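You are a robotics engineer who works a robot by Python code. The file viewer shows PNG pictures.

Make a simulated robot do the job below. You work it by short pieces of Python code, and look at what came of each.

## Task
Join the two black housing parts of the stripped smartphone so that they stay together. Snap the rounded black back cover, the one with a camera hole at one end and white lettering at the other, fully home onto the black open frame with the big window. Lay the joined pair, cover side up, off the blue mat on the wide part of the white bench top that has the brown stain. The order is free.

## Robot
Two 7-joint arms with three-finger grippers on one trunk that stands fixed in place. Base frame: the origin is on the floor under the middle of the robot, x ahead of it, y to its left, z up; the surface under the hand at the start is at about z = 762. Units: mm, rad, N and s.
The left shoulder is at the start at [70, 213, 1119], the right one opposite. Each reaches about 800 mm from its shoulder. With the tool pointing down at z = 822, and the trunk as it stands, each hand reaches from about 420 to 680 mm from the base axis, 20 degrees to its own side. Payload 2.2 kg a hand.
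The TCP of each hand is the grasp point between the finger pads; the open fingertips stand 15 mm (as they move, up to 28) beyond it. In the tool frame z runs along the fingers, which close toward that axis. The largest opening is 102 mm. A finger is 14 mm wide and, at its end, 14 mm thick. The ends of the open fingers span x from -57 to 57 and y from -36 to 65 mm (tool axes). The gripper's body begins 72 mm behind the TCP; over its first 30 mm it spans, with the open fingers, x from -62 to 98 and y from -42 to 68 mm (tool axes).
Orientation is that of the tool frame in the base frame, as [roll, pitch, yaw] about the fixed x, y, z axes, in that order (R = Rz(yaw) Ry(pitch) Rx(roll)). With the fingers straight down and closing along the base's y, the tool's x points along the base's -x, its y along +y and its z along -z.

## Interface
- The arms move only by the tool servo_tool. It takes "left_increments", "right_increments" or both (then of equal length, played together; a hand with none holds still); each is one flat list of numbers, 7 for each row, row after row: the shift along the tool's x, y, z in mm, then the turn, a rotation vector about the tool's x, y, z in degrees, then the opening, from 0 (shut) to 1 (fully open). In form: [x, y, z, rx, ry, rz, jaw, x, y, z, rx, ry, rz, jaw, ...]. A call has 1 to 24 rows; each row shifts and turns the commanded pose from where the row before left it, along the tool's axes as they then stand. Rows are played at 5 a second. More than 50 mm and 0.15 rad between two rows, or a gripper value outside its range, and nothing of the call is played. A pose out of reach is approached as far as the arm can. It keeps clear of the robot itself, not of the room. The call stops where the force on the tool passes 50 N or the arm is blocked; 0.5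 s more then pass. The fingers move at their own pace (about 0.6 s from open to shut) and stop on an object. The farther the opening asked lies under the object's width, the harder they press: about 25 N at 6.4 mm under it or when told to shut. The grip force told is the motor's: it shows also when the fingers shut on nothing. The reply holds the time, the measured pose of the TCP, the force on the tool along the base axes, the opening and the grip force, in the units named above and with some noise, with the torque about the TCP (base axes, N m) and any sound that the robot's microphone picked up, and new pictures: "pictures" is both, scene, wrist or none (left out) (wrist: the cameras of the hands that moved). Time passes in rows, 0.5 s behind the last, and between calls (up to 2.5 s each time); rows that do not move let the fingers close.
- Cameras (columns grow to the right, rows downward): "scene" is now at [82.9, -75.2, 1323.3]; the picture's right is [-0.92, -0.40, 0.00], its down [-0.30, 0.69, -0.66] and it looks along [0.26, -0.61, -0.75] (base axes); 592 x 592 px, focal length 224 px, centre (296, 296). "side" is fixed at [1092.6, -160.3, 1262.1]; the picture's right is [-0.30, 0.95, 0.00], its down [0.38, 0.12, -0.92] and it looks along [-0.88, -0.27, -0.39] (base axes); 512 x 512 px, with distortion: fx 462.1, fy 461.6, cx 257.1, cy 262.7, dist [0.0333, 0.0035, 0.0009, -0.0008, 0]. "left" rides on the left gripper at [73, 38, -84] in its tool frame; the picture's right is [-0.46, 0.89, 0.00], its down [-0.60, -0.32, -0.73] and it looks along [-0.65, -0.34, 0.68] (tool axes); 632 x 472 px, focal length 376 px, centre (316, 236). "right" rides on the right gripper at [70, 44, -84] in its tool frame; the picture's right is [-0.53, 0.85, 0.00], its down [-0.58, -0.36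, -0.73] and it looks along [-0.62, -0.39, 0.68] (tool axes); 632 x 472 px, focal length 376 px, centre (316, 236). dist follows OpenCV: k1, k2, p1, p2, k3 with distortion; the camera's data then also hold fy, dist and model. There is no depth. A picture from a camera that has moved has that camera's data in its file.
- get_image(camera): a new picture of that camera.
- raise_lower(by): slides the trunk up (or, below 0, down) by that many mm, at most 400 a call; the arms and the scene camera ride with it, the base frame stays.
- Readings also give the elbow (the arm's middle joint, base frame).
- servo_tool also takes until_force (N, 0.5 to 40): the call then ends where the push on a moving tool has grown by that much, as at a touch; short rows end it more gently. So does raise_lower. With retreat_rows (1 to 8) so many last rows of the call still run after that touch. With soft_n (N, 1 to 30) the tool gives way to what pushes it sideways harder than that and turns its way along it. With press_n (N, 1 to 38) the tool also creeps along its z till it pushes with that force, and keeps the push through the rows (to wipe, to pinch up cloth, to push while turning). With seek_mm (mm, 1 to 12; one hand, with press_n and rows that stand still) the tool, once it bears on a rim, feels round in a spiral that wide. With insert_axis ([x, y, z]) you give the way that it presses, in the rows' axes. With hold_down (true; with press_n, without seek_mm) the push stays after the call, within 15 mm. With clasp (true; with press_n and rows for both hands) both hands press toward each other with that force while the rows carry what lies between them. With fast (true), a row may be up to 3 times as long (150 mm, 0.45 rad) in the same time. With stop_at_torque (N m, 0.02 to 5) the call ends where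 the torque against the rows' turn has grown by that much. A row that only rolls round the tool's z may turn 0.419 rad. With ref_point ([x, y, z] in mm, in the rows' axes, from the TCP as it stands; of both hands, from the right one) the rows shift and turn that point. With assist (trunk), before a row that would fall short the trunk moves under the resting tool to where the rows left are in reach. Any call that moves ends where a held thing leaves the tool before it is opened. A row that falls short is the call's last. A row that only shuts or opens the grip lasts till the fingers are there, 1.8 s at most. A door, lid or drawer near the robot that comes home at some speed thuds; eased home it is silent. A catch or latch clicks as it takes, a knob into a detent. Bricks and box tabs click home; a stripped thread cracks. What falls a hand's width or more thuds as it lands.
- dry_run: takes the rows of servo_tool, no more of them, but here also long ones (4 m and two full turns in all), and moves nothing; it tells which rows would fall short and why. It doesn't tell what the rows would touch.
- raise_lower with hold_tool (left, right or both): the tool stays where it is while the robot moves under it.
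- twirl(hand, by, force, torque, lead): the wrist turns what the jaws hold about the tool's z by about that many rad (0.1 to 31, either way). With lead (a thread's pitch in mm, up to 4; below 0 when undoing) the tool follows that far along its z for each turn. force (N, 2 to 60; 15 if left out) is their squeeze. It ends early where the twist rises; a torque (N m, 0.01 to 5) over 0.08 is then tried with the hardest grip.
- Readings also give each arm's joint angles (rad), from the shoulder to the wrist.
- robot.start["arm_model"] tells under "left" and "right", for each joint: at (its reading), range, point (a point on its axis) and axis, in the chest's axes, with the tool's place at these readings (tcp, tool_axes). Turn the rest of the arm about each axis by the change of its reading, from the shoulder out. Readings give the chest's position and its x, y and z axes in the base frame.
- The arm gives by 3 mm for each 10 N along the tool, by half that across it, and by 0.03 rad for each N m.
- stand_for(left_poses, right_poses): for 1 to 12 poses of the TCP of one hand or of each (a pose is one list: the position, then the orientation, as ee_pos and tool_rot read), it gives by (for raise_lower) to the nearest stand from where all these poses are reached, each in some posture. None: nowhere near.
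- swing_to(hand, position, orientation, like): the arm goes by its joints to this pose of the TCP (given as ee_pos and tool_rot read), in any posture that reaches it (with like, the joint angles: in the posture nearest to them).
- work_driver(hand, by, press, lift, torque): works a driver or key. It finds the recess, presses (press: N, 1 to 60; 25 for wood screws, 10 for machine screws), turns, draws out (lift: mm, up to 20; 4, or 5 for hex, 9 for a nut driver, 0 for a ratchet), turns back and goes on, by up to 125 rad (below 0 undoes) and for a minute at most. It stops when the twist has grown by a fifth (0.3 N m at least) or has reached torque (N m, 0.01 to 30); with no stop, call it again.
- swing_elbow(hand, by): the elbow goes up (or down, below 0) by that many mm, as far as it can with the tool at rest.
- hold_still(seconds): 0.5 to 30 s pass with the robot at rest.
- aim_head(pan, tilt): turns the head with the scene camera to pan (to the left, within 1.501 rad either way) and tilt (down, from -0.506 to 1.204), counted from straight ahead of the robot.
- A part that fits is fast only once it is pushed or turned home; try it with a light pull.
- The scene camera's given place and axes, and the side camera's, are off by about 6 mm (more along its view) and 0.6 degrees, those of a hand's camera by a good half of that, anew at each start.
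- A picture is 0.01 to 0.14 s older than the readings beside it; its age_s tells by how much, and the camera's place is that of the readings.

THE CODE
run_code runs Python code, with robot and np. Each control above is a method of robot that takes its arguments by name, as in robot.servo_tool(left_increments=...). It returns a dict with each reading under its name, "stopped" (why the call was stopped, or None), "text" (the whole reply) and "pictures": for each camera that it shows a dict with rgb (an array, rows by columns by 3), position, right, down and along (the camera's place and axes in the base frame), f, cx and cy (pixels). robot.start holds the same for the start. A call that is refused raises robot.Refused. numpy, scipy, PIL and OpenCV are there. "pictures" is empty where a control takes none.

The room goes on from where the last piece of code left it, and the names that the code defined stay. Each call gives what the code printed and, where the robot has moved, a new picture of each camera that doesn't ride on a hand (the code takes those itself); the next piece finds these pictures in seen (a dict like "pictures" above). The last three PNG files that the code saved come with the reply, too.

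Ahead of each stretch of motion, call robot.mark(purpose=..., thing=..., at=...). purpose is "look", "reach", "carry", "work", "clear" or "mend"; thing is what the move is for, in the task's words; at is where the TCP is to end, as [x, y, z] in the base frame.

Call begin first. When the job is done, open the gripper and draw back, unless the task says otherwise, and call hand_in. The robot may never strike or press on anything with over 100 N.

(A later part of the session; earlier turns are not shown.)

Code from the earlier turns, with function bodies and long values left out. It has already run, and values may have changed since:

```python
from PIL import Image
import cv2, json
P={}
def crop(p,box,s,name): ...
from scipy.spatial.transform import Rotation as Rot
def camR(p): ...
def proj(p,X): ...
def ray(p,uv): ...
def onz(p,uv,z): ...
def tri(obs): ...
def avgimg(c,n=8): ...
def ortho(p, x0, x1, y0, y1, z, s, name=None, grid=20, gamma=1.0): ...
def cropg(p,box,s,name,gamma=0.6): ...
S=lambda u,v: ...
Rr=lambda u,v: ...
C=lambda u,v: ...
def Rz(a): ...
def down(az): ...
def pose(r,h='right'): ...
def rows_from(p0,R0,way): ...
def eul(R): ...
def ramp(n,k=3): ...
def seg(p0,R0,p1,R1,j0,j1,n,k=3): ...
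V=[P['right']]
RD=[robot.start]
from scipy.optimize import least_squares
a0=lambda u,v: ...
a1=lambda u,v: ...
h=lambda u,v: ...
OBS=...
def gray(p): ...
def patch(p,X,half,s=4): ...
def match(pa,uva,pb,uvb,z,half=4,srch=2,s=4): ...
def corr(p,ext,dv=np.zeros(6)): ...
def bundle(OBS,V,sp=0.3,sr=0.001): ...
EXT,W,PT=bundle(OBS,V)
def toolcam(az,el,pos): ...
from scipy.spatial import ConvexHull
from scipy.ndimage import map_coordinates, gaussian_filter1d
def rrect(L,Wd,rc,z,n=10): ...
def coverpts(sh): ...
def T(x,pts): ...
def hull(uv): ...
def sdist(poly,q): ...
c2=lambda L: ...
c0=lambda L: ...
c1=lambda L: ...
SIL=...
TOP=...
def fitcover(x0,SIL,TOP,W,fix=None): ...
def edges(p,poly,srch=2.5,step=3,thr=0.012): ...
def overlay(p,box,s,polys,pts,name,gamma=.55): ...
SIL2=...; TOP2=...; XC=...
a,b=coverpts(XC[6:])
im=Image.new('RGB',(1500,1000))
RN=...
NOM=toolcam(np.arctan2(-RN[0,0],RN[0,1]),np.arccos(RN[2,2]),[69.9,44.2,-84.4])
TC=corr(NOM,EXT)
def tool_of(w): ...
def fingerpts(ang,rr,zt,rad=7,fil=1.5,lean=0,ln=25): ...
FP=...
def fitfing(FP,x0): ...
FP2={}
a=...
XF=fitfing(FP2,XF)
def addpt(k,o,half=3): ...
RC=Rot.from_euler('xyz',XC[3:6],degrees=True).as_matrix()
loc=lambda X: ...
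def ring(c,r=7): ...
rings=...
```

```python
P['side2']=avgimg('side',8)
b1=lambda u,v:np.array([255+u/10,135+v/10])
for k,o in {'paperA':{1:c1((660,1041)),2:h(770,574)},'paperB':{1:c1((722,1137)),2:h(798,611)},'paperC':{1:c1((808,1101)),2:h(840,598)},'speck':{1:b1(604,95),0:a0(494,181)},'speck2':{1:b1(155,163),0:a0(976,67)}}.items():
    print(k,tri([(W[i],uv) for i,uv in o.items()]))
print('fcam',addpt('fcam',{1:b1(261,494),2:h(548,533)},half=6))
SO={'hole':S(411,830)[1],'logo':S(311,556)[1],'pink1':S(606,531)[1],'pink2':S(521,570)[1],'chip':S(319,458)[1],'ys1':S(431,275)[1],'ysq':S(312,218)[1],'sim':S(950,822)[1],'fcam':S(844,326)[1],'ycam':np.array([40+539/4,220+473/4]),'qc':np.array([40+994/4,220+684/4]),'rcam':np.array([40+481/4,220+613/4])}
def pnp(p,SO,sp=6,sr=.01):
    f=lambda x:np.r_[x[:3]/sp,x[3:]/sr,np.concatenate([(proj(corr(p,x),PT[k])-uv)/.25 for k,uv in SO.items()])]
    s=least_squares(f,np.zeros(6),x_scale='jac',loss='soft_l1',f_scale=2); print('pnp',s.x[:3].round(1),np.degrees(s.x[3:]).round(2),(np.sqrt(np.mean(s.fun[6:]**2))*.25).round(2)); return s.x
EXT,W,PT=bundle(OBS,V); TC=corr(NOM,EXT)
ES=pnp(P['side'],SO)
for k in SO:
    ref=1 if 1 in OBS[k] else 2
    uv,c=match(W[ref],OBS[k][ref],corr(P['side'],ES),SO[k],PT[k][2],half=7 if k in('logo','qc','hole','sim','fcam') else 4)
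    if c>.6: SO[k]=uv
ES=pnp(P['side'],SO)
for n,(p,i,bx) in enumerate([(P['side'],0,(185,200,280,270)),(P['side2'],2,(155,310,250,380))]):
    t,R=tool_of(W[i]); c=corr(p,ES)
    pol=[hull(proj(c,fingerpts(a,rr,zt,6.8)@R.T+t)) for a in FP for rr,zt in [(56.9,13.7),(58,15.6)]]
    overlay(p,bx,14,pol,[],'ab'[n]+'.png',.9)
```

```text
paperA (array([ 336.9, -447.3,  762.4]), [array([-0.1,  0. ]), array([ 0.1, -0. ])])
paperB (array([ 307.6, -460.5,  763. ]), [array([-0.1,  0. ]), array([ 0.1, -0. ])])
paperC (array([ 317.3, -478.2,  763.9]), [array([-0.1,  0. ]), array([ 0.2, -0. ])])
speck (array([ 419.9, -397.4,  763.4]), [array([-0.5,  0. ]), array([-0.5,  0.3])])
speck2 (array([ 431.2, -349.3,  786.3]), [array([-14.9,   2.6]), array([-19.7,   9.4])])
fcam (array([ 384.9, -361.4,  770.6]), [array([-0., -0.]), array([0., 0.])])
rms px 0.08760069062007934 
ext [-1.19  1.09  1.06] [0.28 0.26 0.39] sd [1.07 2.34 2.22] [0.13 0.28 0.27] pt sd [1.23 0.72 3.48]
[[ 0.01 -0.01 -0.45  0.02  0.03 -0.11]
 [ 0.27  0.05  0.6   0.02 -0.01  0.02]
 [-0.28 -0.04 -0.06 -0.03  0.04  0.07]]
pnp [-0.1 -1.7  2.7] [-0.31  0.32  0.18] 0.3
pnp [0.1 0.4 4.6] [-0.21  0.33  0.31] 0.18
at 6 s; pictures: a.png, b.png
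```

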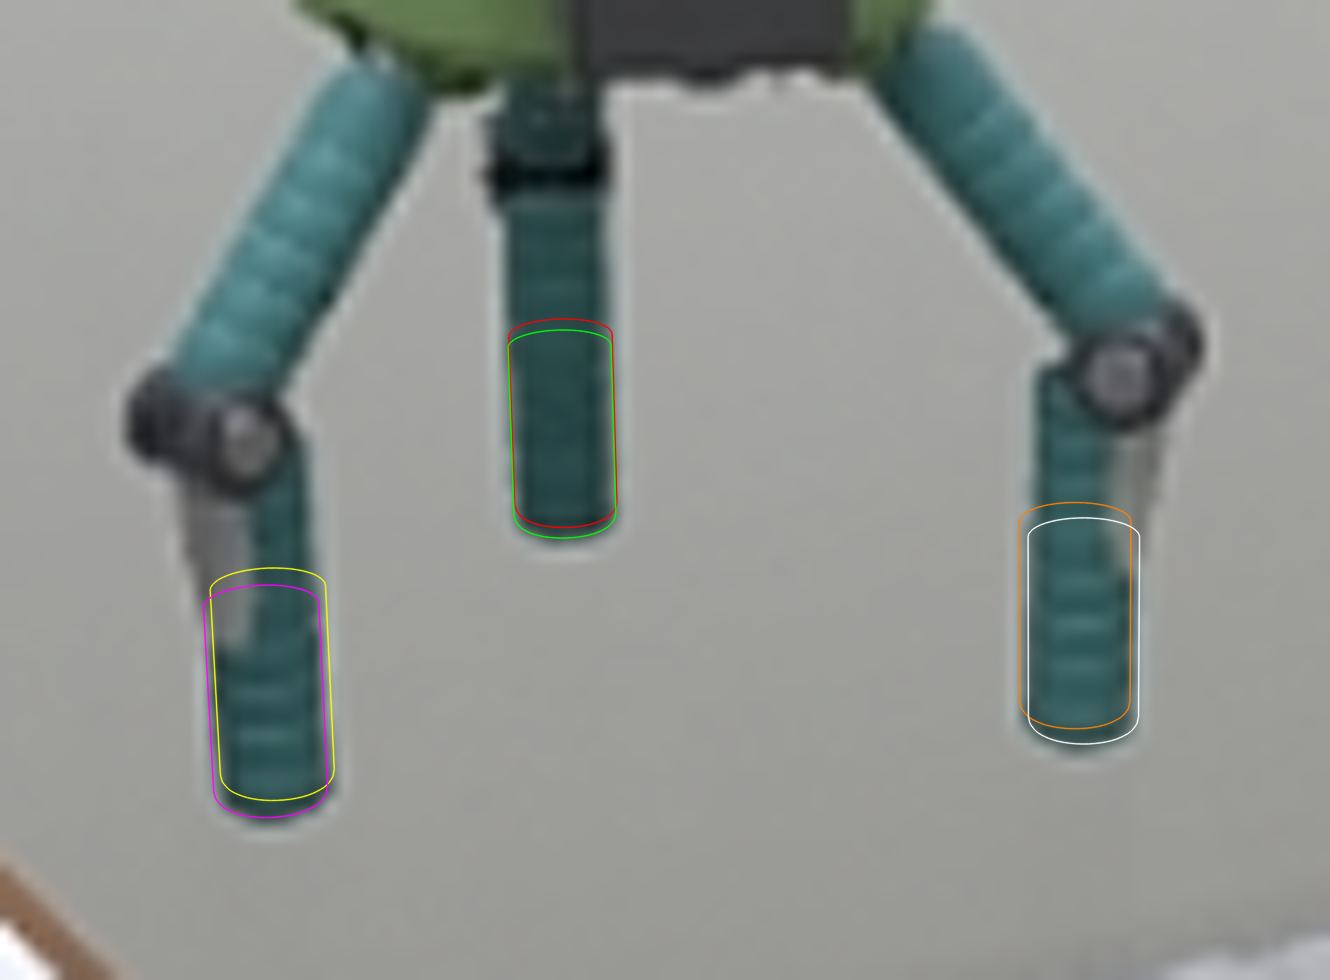

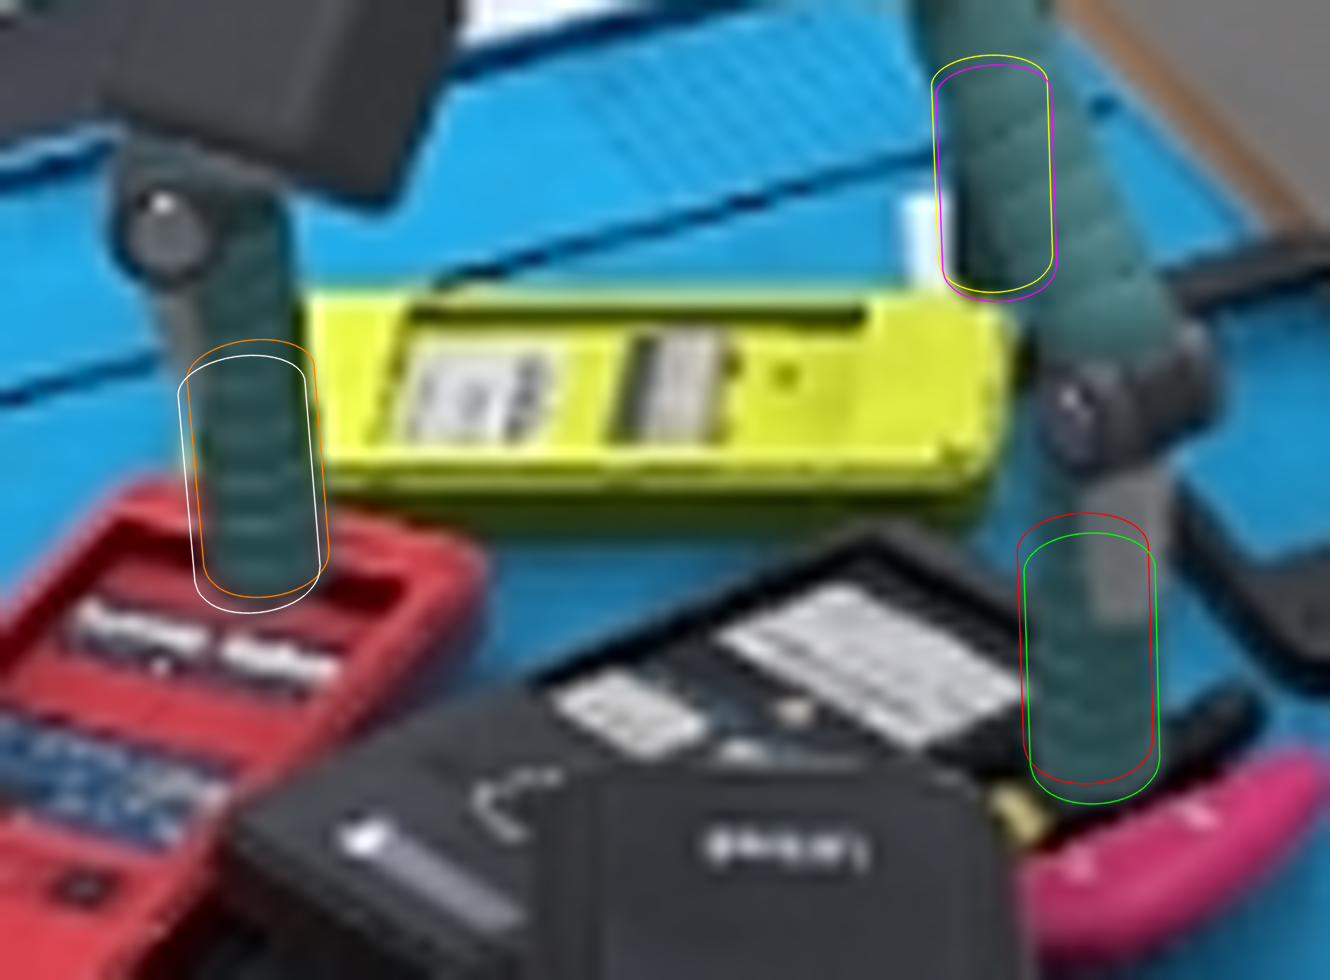

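```python
def refitcover(x,views,n=2,srch=1.5):
    for it in range(n):
        a,b=coverpts(x[6:])
        S2={i:edges(W[i],hull(proj(W[i],T(x,a))),srch) for i in views}
        T2={i:edges(W[i],hull(proj(W[i],T(x,b))),srch,thr=.008) for i in views}
        x=fitcover(x,S2,T2,W)
    return x
XC=refitcover(XC,range(3)); RC=Rot.from_euler('xyz',XC[3:6],degrees=True).as_matrix()
FL=np.diag([1.,-1,-1])
pg=XC[:3]+RC@[0,12.1,12.5]; pp=XC[:3]+RC@[0,12.1,25]
t,R=tool_of(W[2])
def show(r):
    print({k:r[k] for k in r if k.startswith('right') or k in('stopped','time')}); 
    print([l for l in r['text'].split('\n') if not l.startswith(('left','right_','chest','head','trunk','time'))])
def snap(r):
    V.append(avgimg('right')); RD.append(r); W.append(corr(V[-1],EXT)); t,R=tool_of(W[-1]); print('cam tool',t.round(2),np.degrees(eul(R)).round(2)); return t,R
robot.mark(purpose='reach',thing='rounded black back cover',at=pg.round(1).tolist())
r=robot.servo_tool(right_increments=rows_from(t,R,seg(t,R,pp,RC@FL,1,.9,6))); show(r)
print('want',pp,np.degrees(eul(RC@FL)))
snap(r); P['side3']=avgimg('side')
a,b=coverpts(XC[6:])
overlay(W[3],(0,0,632,472),2,[hull(proj(W[3],T(XC,a))),hull(proj(W[3],T(XC,b)))],[],'a.png',.65)
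```

```text
[ 529.78 -408.41  789.22   -9.01    1.12   24.48  102.7    58.9    11.83
    6.48    7.28    7.59] rms 0.44 628
[ 529.78 -408.41  789.23   -9.01    1.13   24.49  102.59   58.82   11.79
    6.39    7.49    7.54] rms 0.44 629
{'stopped': None, 'time': 8.4, 'right_ee_pos': [525.4, -393.1, 810.5], 'right_tool_rot': [2.984, 0.024, 0.427], 'right_ft_force': [-0.3, -0.5, 0.2], 'right_moment': [0.01, 0.0, 0.0], 'right_finger_gap': 89.0, 'right_grip_force': 0.0, 'right_joint angles': [-0.845, 2.517, 0.258, 1.468, 2.192, -0.962, 3.002], 'right_elbow': [277.5, -386.1, 1161.9], "right joints allow a turn about the tool's z of": [0.0, -6.109]}
["right joints allow a turn about the tool's z of: [0.0, -6.109]"]
want [ 523.60914763 -393.78159614  812.01891767] [170.98842205   1.12738738  24.48531899]
cam tool [ 526.28 -393.85  811.38] [171.03   1.24  24.51]
at 8 s; pictures: scene, side, a.png
```

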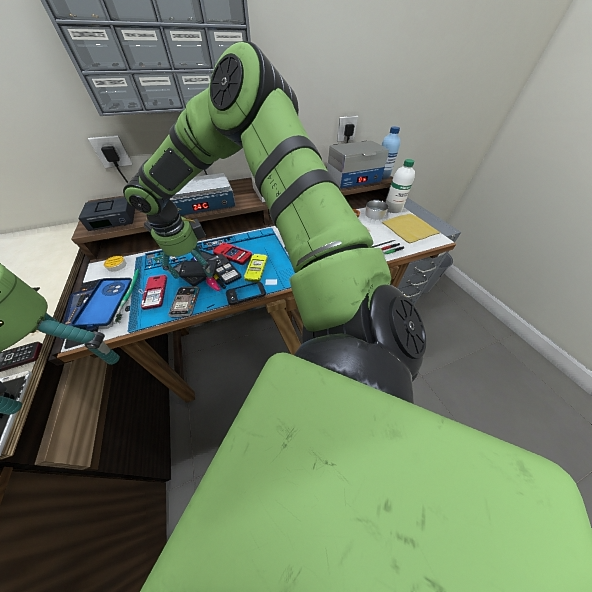

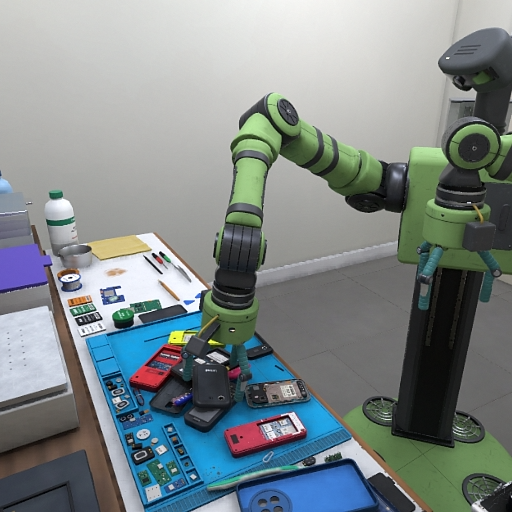

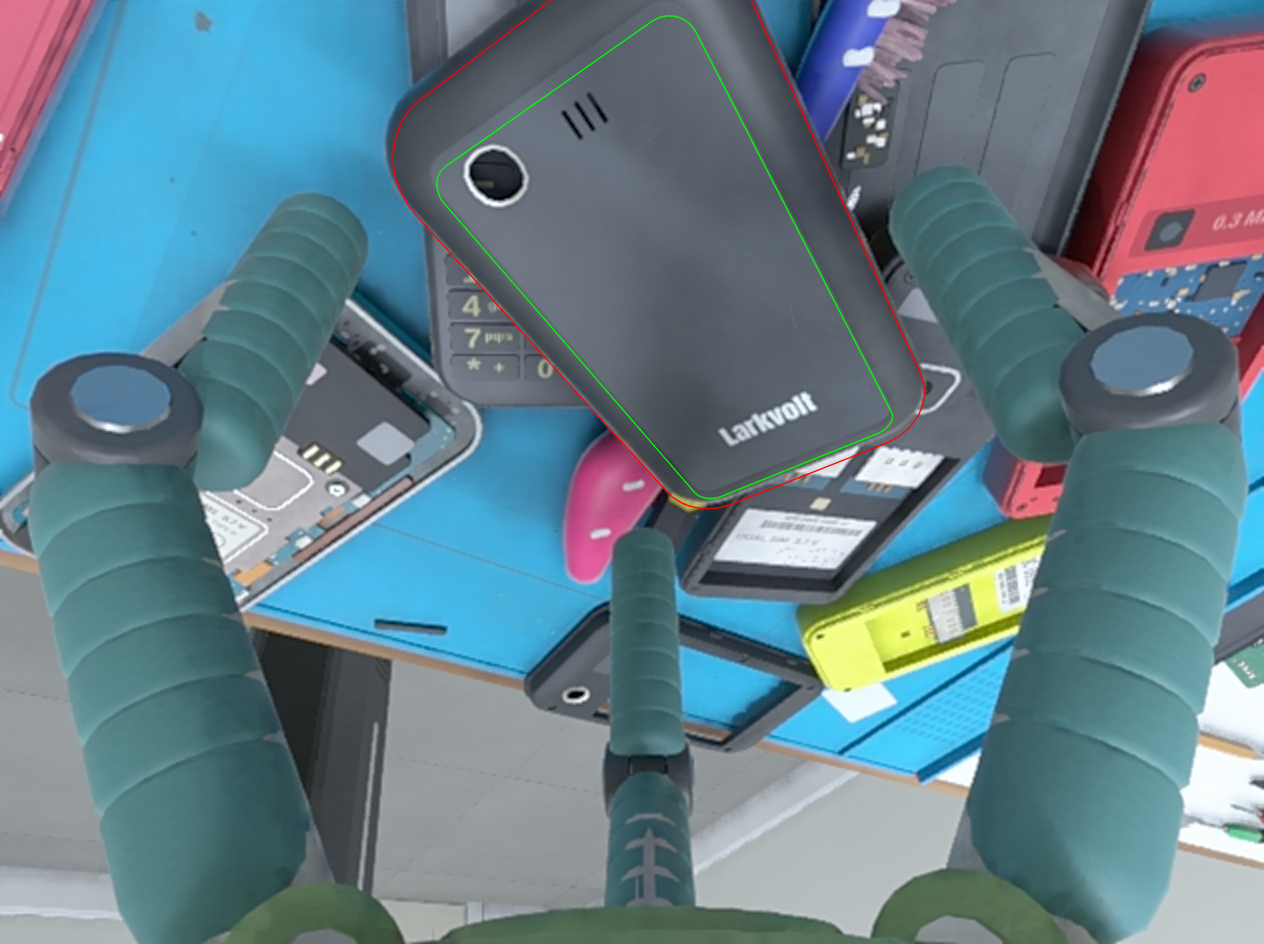

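```python
def fuse(p,r):
    t,R=pose(r); q=dict(p)
    q['position']=.5*(p['position']+t+R@NOM['position'])
    M=Rot.from_matrix([camR(p).T,R@camR(NOM).T]).mean().as_matrix()
    q['right'],q['down'],q['along']=M.T; return q
def addview(i,keys,w=None,thr=.85,srch=3):
    w=w or W[i]
    for k in keys:
        uv0=proj(w,PT[k])
        if not(6<uv0[0]<626 and 6<uv0[1]<466): continue
        ref=1 if 1 in OBS[k] else [j for j in OBS[k] if j!=i][-1]
        uv,c=match(W[ref],OBS[k][ref],w,uv0,PT[k][2],half=7 if k in('logo','qc','hole','sim','fcam') else 3,srch=srch)
        print(k,(uv-uv0).round(1),round(float(c),2),end='; ')
        if c>thr: OBS[k][i]=uv
    print()
addview(3,['pink1','pink2','chip','ys1','ys2','ysq','rcam','logo','hole','pscrew','k0','k7','k4','kstar','fcam'])
print(addpt('rscrew',{3:h(1196,82),2:h(1064,22),0:a0(312,1055)}))
print(addpt('gsq',{3:h(386,441),2:h(398,272),1:h(452,122)},half=6))
print(addpt('gold',{3:h(320,458),2:h(347,279),1:h(414,127)},half=5))
print(addpt('brd',{3:h(866,135),2:h(791,38)},half=6))
EXT,W,PT=bundle(OBS,[fuse(p,r) for p,r in zip(V,RD)],sp=.55,sr=.0012); TC=corr(NOM,EXT)
XC=refitcover(XC,range(4),3,2); RC=Rot.from_euler('xyz',XC[3:6],degrees=True).as_matrix()
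def fingers(p,gap,zt0):
    x=np.array([gap/2+7,zt0,*XF[2:]])
    for srch in(3,1.5):
        c=dict(TC,position=TC['position']+[x[5],x[6],0]);E={}
        for a in FP:
            pl=hull(proj(c,fingerpts(a+x[7],*x[:5]))); e=edges(p,pl,srch,step=2,thr=.02); E[a]=e[e[:,1]<pl[:,1].min()+35]
        def res(x):
            c=dict(TC,position=TC['position']+[x[5],x[6],0])
            return np.concatenate([sdist(hull(proj(c,fingerpts(a+x[7],*x[:5]))),q) for a,q in E.items()]+[[(x[0]-gap/2-7)/.05,(x[2]-7)/.3,x[4]/.02,(x[3]-1.5)/1,x[5]/1,x[6]/1,x[7]/.3]])
        s=least_squares(res,x,loss='soft_l1',f_scale=.5); x=s.x
    print('fingers',np.round(x,2).tolist(),np.sqrt(np.mean(s.fun**2)).round(2)); return x
np.set_printoptions(suppress=True)
fingers(V[1],99.7,14); xf=fingers(V[3],89,18)
t,R=tool_of(W[3]); print(t,loc(t),Rot.from_matrix((RC@FL).T@R).as_rotvec(degrees=True))
tips=[t+R@(np.array([xf[0]*np.cos(np.radians(a)),xf[0]*np.sin(np.radians(a)),xf[1]])-[xf[5],xf[6],0]) for a in FP]
print([loc(q) for q in tips],loc(np.mean(tips,0)))
for k in ['pink1','pink2','logo','hole','k0','brd']: print(k,PT[k].round(1),loc(PT[k]))
a,b=coverpts(XC[6:]); c=dict(TC,position=TC['position']+[xf[5],xf[6],0])
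overlay(W[3],(110,0,530,320),3,[hull(proj(W[3],T(XC,a))),hull(proj(W[3],T(XC,b)))]+[hull(proj(c,fingerpts(k+xf[7],*xf[:5]))) for k in FP],[],'a.png',.65)
ES=pnp(P['side'],SO); cs=corr(P['side3'],ES)
overlay(cs,(170,335,265,420),13,[hull(proj(cs,T(XC,a)))]+[hull(proj(cs,(fingerpts(k,*xf[:5])-[xf[5],xf[6],0])@R.T+t)) for k in FP],[],'b.png',.6)
print(robot.dry_run(right_increments=[-1,0,6,0,0,0,.9,0,0,6,0,0,0,.9])['text'])
```

```text
pink1 [-1.2 -3.3] 0.96; pink2 [-1.1 -3.6] 0.96; chip [-0.8 -3.5] 0.99; ys1 [0. 0.] 0.0; ys2 [0. 0.] 0.0; ysq [0. 0.] 0.0; rcam [-0.8 -5.1] 0.99; logo [-1.2 -4.4] 0.93; hole [-2.6 -5.7] 0.95; pscrew [-2.1 -2.8] 0.92; k0 [-1.8 -4.5] 0.93; k7 [-2.  -4.3] 0.94; k4 [-2.2 -4.7] 0.96; kstar [-1.9 -4.2] 0.95; fcam [-0.6 -2.1] 0.94; 
(array([ 547.1, -500.7,  776.7]), [array([0.6, 3. ]), array([-0. , -2.9]), array([-0. , -0.2])])
(array([ 500.9, -341.5,  767.9]), [array([0.7, 0.8]), array([ 0.1, -1.1]), array([-0.5,  0.3])])
(array([ 500.3, -326.8,  768.4]), [array([1.1, 0.7]), array([-0.1, -1. ]), array([-0.5,  0.2])])
(array([ 544.7, -446.8,  764.8]), [array([-0.7,  2.4]), array([ 0.6, -2. ])])
rms px 0.07660731273678274 
ext [-0.95  1.62 -0.33] [0.28 0.27 0.45] sd [1.03 1.92 1.97] [0.11 0.26 0.26] pt sd [0.64 0.7  2.73]
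[[ 0.01 -0.05 -0.27  0.01  0.   -0.06]
 [ 0.56  0.03  0.46  0.02 -0.04  0.02]
 [ 0.   -0.16 -0.5  -0.    0.02  0.08]
 [-0.56  0.19  0.31 -0.03  0.02 -0.03]]
[ 530.29 -407.99  789.47   -9.09    0.81   24.46  102.73   59.27   11.89
    6.58    6.96    7.7 ] rms 0.6 966
[ 530.5  -407.88  789.39   -9.07    0.92   24.45  103.27   59.44   11.81
    6.72    5.49    7.77] rms 0.6 1021
[ 530.58 -407.85  789.39   -8.97    0.97   24.45  103.5    59.5    11.97
    6.85    6.4     7.81] rms 0.58 1091
fingers [56.85, 11.83, 6.69, 0.29, 0.03, -0.9, -0.84, 0.34] 0.66
fingers [51.5, 16.64, 6.77, 2.06, 0.03, -0.97, -0.7, 0.02] 0.4
[ 525.24082576 -393.29689289  811.27891589] [ 0.8 11.9 24. ] [-0.04734243 -0.36458892 -0.06276756]
[array([46.2, 36.9,  7.1]), array([-43. ,  36.8,   7.7]), array([  1.7, -40.4,   7.4])] [ 1.7 11.1  7.4]
pink1 [ 463.8 -381.8  775.4] [-49.8  53.   -6.7]
pink2 [ 478.9 -392.3  776.4] [-40.4  37.3  -8. ]
logo [ 502.4 -420.8  790.1] [-31.   -0.2   0.1]
hole [ 559.  -380.7  786.2] [37.2 13.2 -0.5]
k0 [ 516.7 -379.7  777.1] [-0.8 32.9 -7.3]
brd [ 546.3 -445.4  769.5] [ -0.9 -37.1 -26. ]
pnp [0.8 0.6 1. ] [-0.16  0.32  0.31] 0.17
every row is in reach
at 8 s; pictures: scene, side, a.png, b.png
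```

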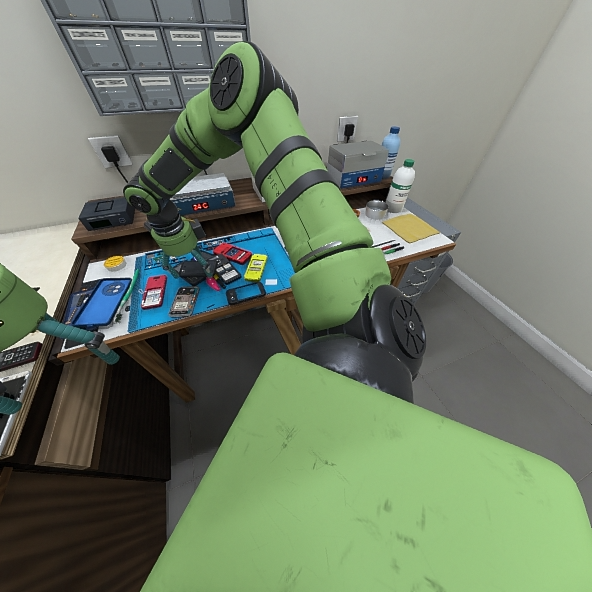

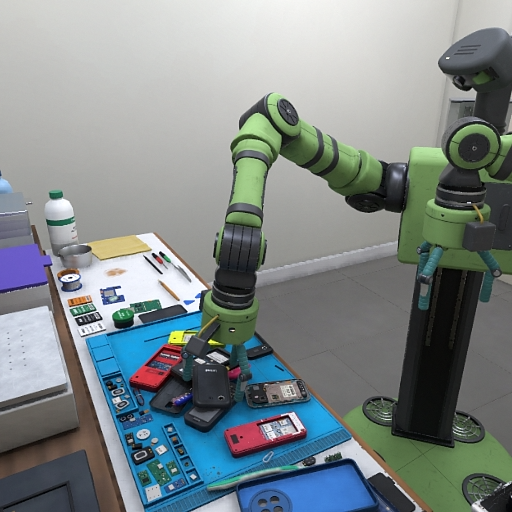

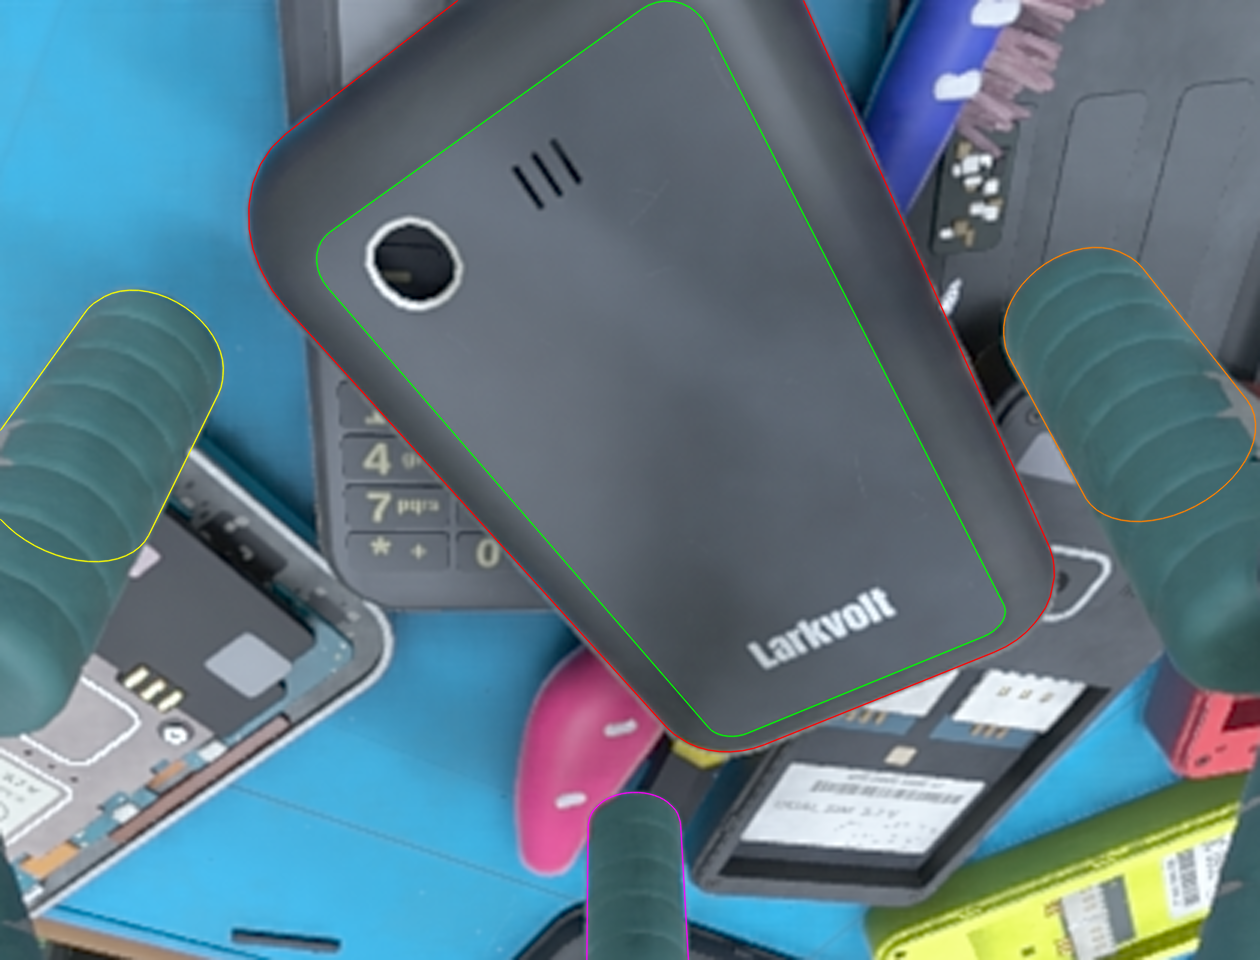

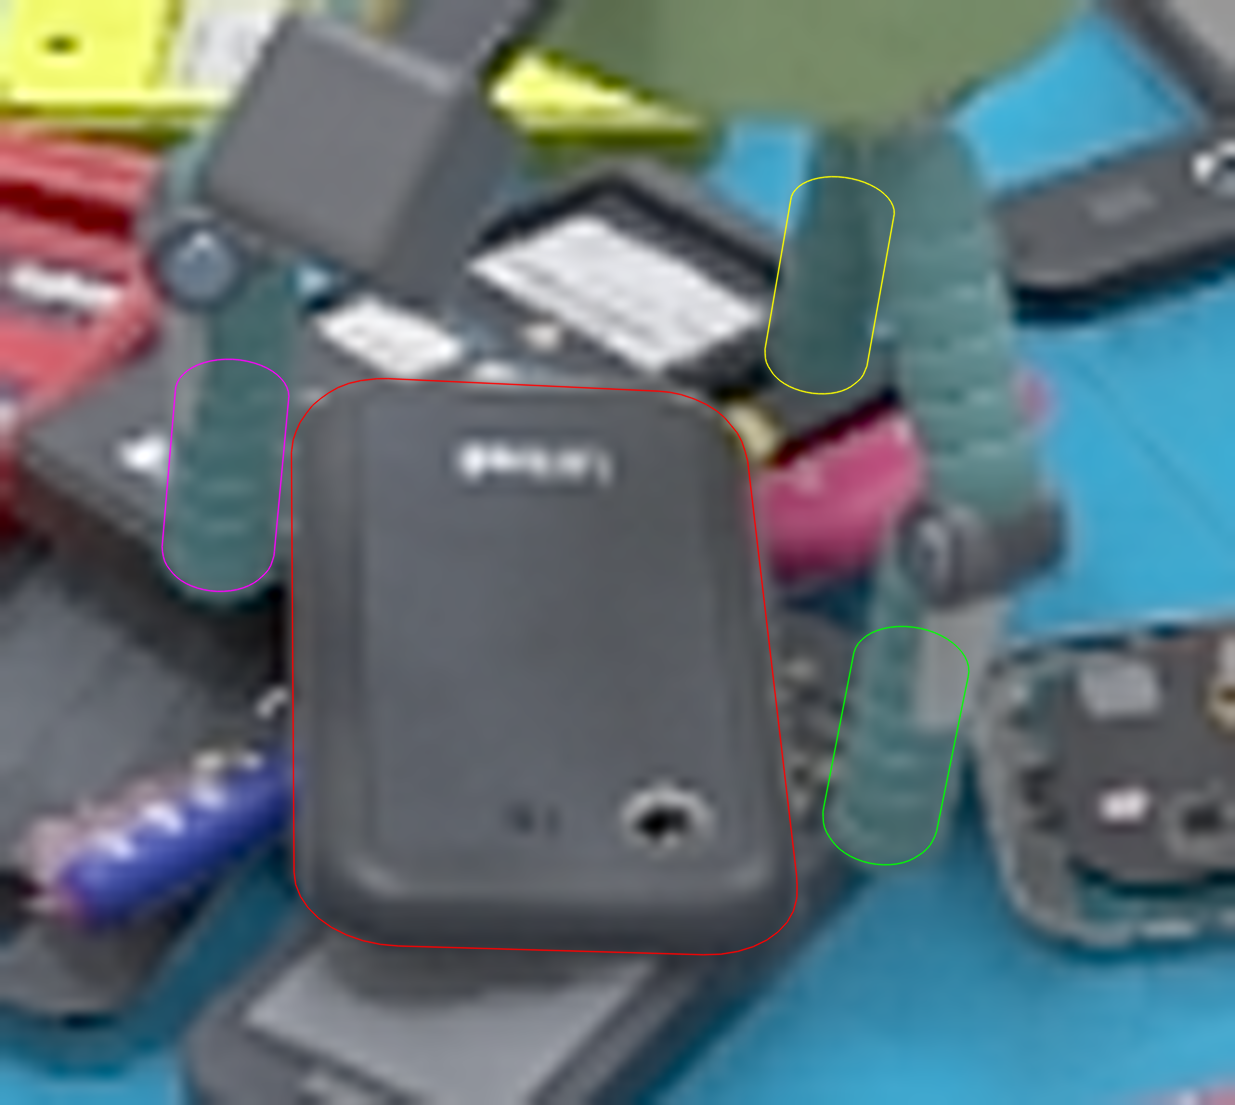

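```python
r=robot.servo_tool(right_increments=[-1.1,-0.7,4.5,0,0,0,.9, 0,0,4,0,0,0,.9, 0,0,2.2,0,0,0,.9, 0,0,1.1,0,0,0,.9],until_force=4); show(r)
snap(r); P['side4']=avgimg('side')
def locate(i,keys,thr=.85):
    base=corr(fuse(V[i],RD[i]),EXT); W[i]=base
    for srch in(4,2):
        addview(i,keys,thr=thr,srch=srch)
        o={k:OBS[k][i] for k in OBS if i in OBS[k] and k in PT}
        W[i]=corr(base,pnp(base,o,.6,.0013))
    t,R=tool_of(W[i]); print('tool',t.round(2),np.degrees(eul(R)).round(2)); return t,R
t,R=locate(4,['pink1','pink2','chip','rcam','logo','hole','pscrew','k0','k7','k4','kstar','fcam','rscrew','gsq','gold','brd'])
xf=fingers(V[4],r['right_finger_gap'],16.6)
tips=[t+R@(np.array([xf[0]*np.cos(np.radians(a)),xf[0]*np.sin(np.radians(a)),xf[1]])-[xf[5],xf[6],0]) for a in FP]
print([loc(q) for q in tips],loc(np.mean(tips,0)))
a,b=coverpts(XC[6:])
overlay(W[4],(110,0,530,320),3,[hull(proj(W[4],T(XC,b)))],[],'a.png',.65)
cs=corr(P['side4'],ES)
overlay(cs,(170,335,265,420),13,[hull(proj(cs,T(XC,a)))]+[hull(proj(cs,(fingerpts(k,*xf[:5])-[xf[5],xf[6],0])@R.T+t)) for k in FP],[],'b.png',.6)
```

```text
{'stopped': None, 'time': 9.6, 'right_ee_pos': [522.4, -395.2, 801.7], 'right_tool_rot': [2.984, 0.024, 0.427], 'right_ft_force': [0.0, -0.4, 0.4], 'right_moment': [-0.02, 0.0, 0.0], 'right_finger_gap': 89.0, 'right_grip_force': 0.1, 'right_joint angles': [-0.866, 2.512, 0.253, 1.475, 2.18, -0.935, 3.009], 'right_elbow': [278.8, -383.2, 1159.6], "right joints allow a turn about the tool's z of": [0.0, -6.109]}
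["right joints allow a turn about the tool's z of: [0.0, -6.109]"]
cam tool [ 523.51 -394.8   800.33] [171.11   1.25  24.41]
pink1 [0.3 2.2] 0.95; pink2 [0.2 1.6] 0.84; chip [0.8 2. ] 0.98; rcam [1.1 2.6] 0.99; logo [0.9 2.5] 0.92; hole [0.9 3.4] 0.99; pscrew [0.4 2.5] 0.91; k0 [0.7 2.5] 0.9; k7 [0.8 2.6] 0.91; k4 [0.8 2.5] 0.97; kstar [0.7 2.7] 0.93; fcam [0.6 1.7] 0.94; rscrew [1.6 3.5] 0.88; gsq [0.7 2.5] 0.76; gold [0.7 2.3] 0.96; brd [0.9 2.8] 0.97; 
pnp [-0.2 -0.9  0.2] [ 0.02 -0.01 -0.04] 0.17
pink1 [-0.3  0.1] 0.95; pink2 [-0.4 -0.7] 0.83; chip [ 0.1 -0.1] 0.98; rcam [-0.  -0.1] 0.99; logo [ 0.1 -0.2] 0.92; hole [-0.   0.1] 0.99; pscrew [-0.1  0.3] 0.9; k0 [-0.1 -0.1] 0.9; k7 [-0. -0.] 0.92; k4 [-0.1 -0.2] 0.97; kstar [-0.   0.1] 0.93; fcam [0.2 0. ] 0.94; rscrew [0.3 0.4] 0.87; gsq [0.1 0.2] 0.76; gold [0.1 0. ] 0.96; brd [-0.2 -0.1] 0.97; 
pnp [-0.3 -1.   0.2] [ 0.01 -0.01 -0.03] 0.16
tool [ 523.58 -394.93  800.19] [171.06   1.29  24.45]
fingers [51.5, 16.88, 6.76, 2.32, 0.02, -1.04, -0.73, -0.02] 0.45
[array([44.3, 37.9, -4.2]), array([-44.9,  37.8,  -3.7]), array([ -0.2, -39.4,  -4. ])] [-0.3 12.1 -4. ]
at 10 s; pictures: scene, side, a.png, b.png
```

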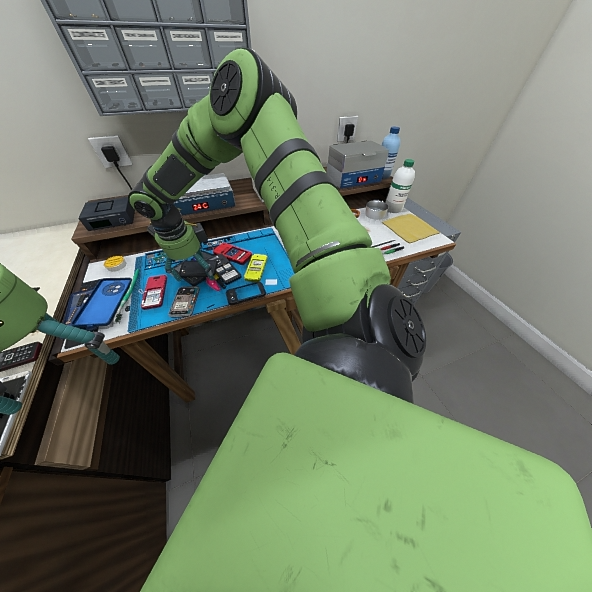

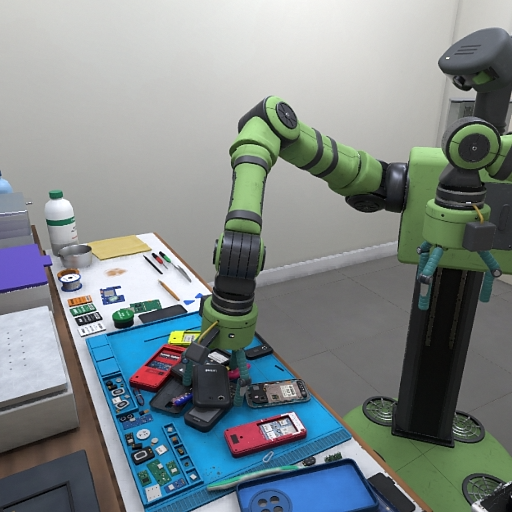

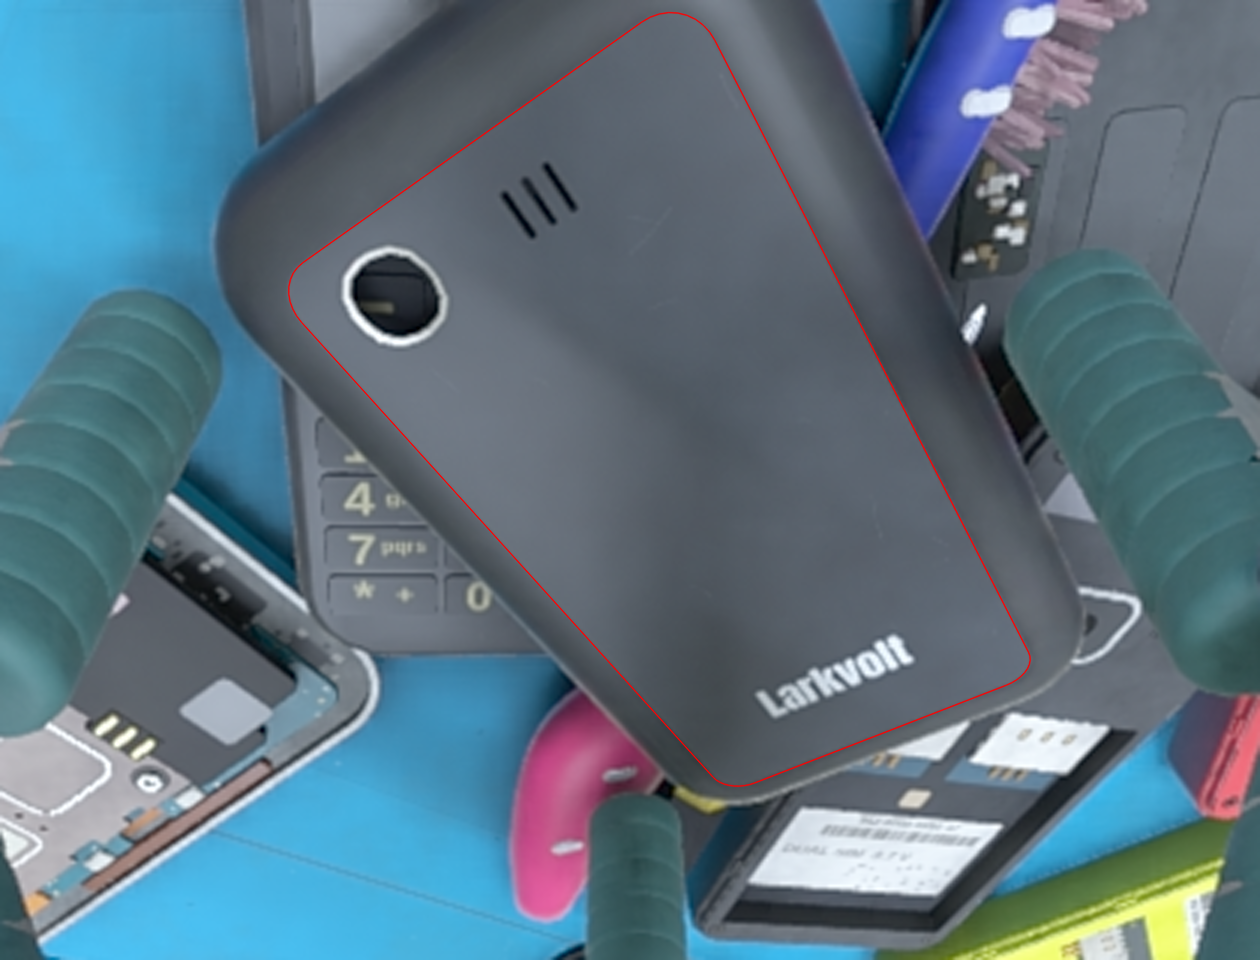

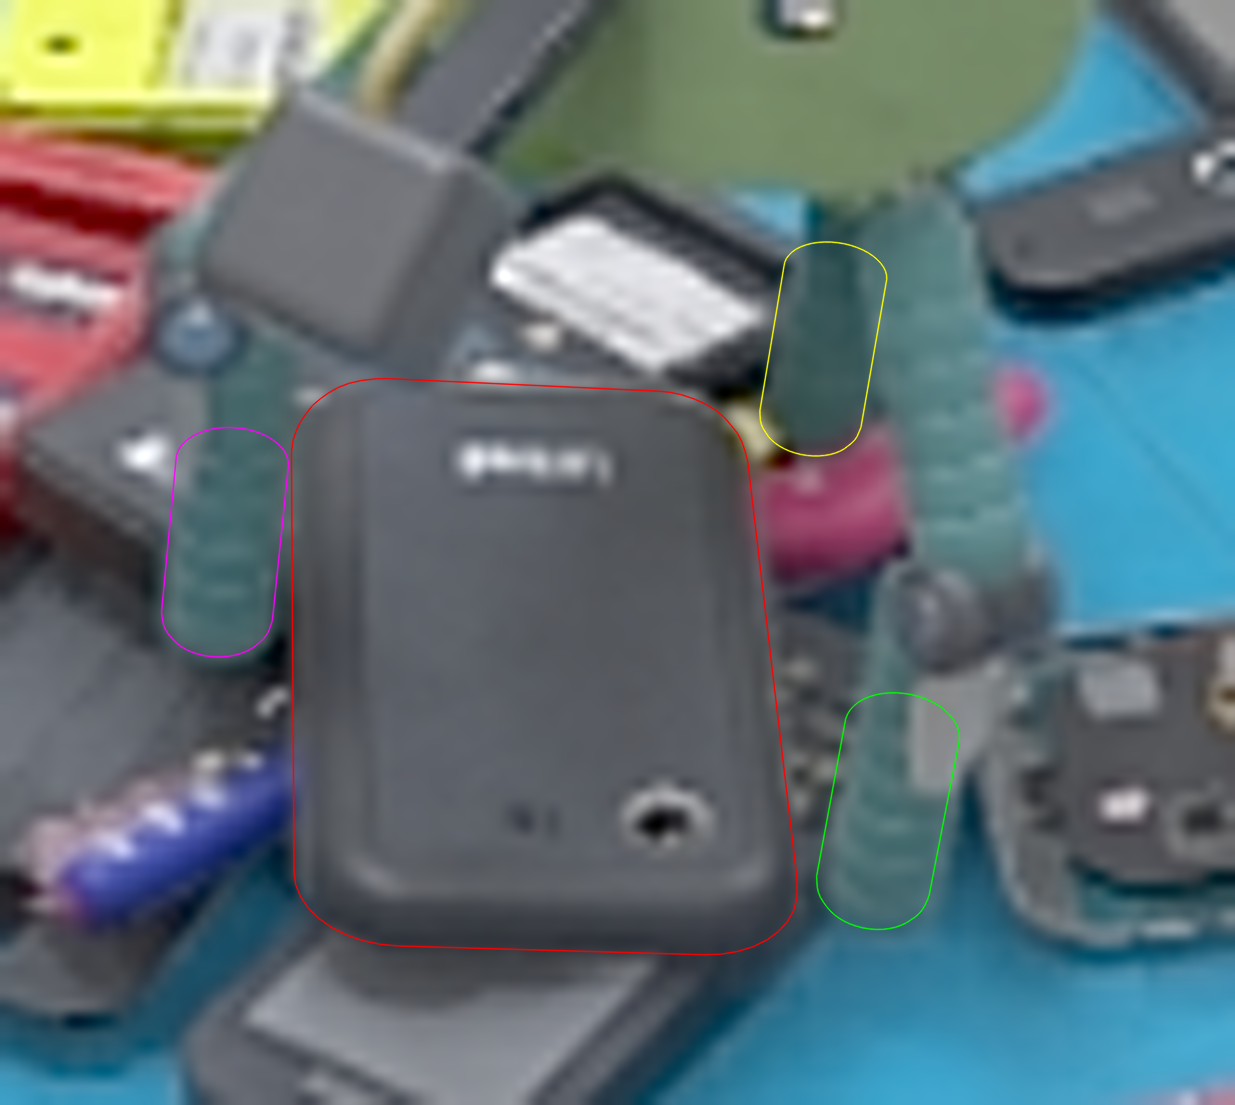

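```python
r=robot.servo_tool(right_increments=[0.3,0,1.2,0,0,0,.86, 0,0,0,0,0,0,.82, 0,0,0,0,0,0,.785, 0,0,0,0,0,0,.75]); show(r)
snap(r); P['side5']=avgimg('side')
t,R=locate(5,['chip','rcam','pscrew','k7','k4','kstar','fcam','rscrew','gsq','gold','brd'])
addview(5,['pink1','hole','logo'],thr=2)
xf=fingers(V[5],r['right_finger_gap'],19.5)
tips=[t+R@(np.array([xf[0]*np.cos(np.radians(a)),xf[0]*np.sin(np.radians(a)),xf[1]])-[xf[5],xf[6],0]) for a in FP]
print([loc(q) for q in tips],loc(np.mean(tips,0)))
overlay(W[5],(110,0,530,320),3,[hull(proj(W[5],T(XC,b)))],[],'a.png',.65)
cropg(P['side5'],(170,335,265,420),12,'b.png',.6)
```

```text
{'stopped': None, 'time': 10.8, 'right_ee_pos': [521.9, -394.8, 801.3], 'right_tool_rot': [2.988, 0.024, 0.426], 'right_ft_force': [-0.9, 1.6, 2.7], 'right_mean force': [-0.6, 0.28, 2.05], 'right_moment': [0.03, 0.05, -0.03], 'right_finger_gap': 81.0, 'right_grip_force': 23.9, 'right_joint angles': [-0.867, 2.512, 0.255, 1.471, 2.183, -0.937, 3.007], 'right_elbow': [275.8, -386.4, 1158.1], "right joints allow a turn about the tool's z of": [0.0, -6.109]}
["right joints allow a turn about the tool's z of: [0.0, -6.109]"]
cam tool [ 523.15 -393.95  799.47] [171.27   1.29  24.3 ]
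chip [-1.5  3.3] 0.98; rcam [-0.5  2.4] 0.99; pscrew [-0.1  2.3] 0.9; k7 [-0.1  2.6] 0.9; k4 [-0.2  2.7] 0.96; kstar [-0.1  2.5] 0.92; fcam [-0.1  1.7] 0.94; rscrew [-0.1  3.7] 0.99; gsq [0.1 2.5] 0.76; gold [-0.2  2.5] 0.97; brd [-1.8  2.4] 0.96; 
pnp [ 0.1 -0.8 -0.1] [ 0.07 -0.01 -0.01] 0.57
chip [-1.3  1.2] 0.98; rcam [-0.1 -0.3] 0.99; pscrew [0.1 0.1] 0.91; k7 [0.1 0. ] 0.9; k4 [ 0.1 -0. ] 0.97; kstar [ 0.1 -0.1] 0.92; fcam [ 0.1 -0. ] 0.95; rscrew [0.5 0.6] 0.99; gsq [0.3 0.3] 0.76; gold [0.2 0. ] 0.97; brd [-1.5 -0.6] 0.97; 
pnp [ 0.2 -0.8 -0.1] [ 0.06 -0.02 -0.02] 0.58
tool [ 523.22 -394.68  799.83] [171.23   1.27  24.36]
pink1 [-1.4 -0.6] 0.96; hole [-2.5 -0.1] 0.99; logo [-3.4 -2.8] 0.94; 
fingers [47.5, 18.56, 6.75, 1.59, 0.01, -1.23, -0.74, -0.19] 0.47
[array([40.9, 36.3, -6.1]), array([-41.4,  36.3,  -5.6]), array([ -0.3, -34.9,  -6.1])] [-0.3 12.6 -5.9]
at 11 s; pictures: scene, side, a.png, b.png
```

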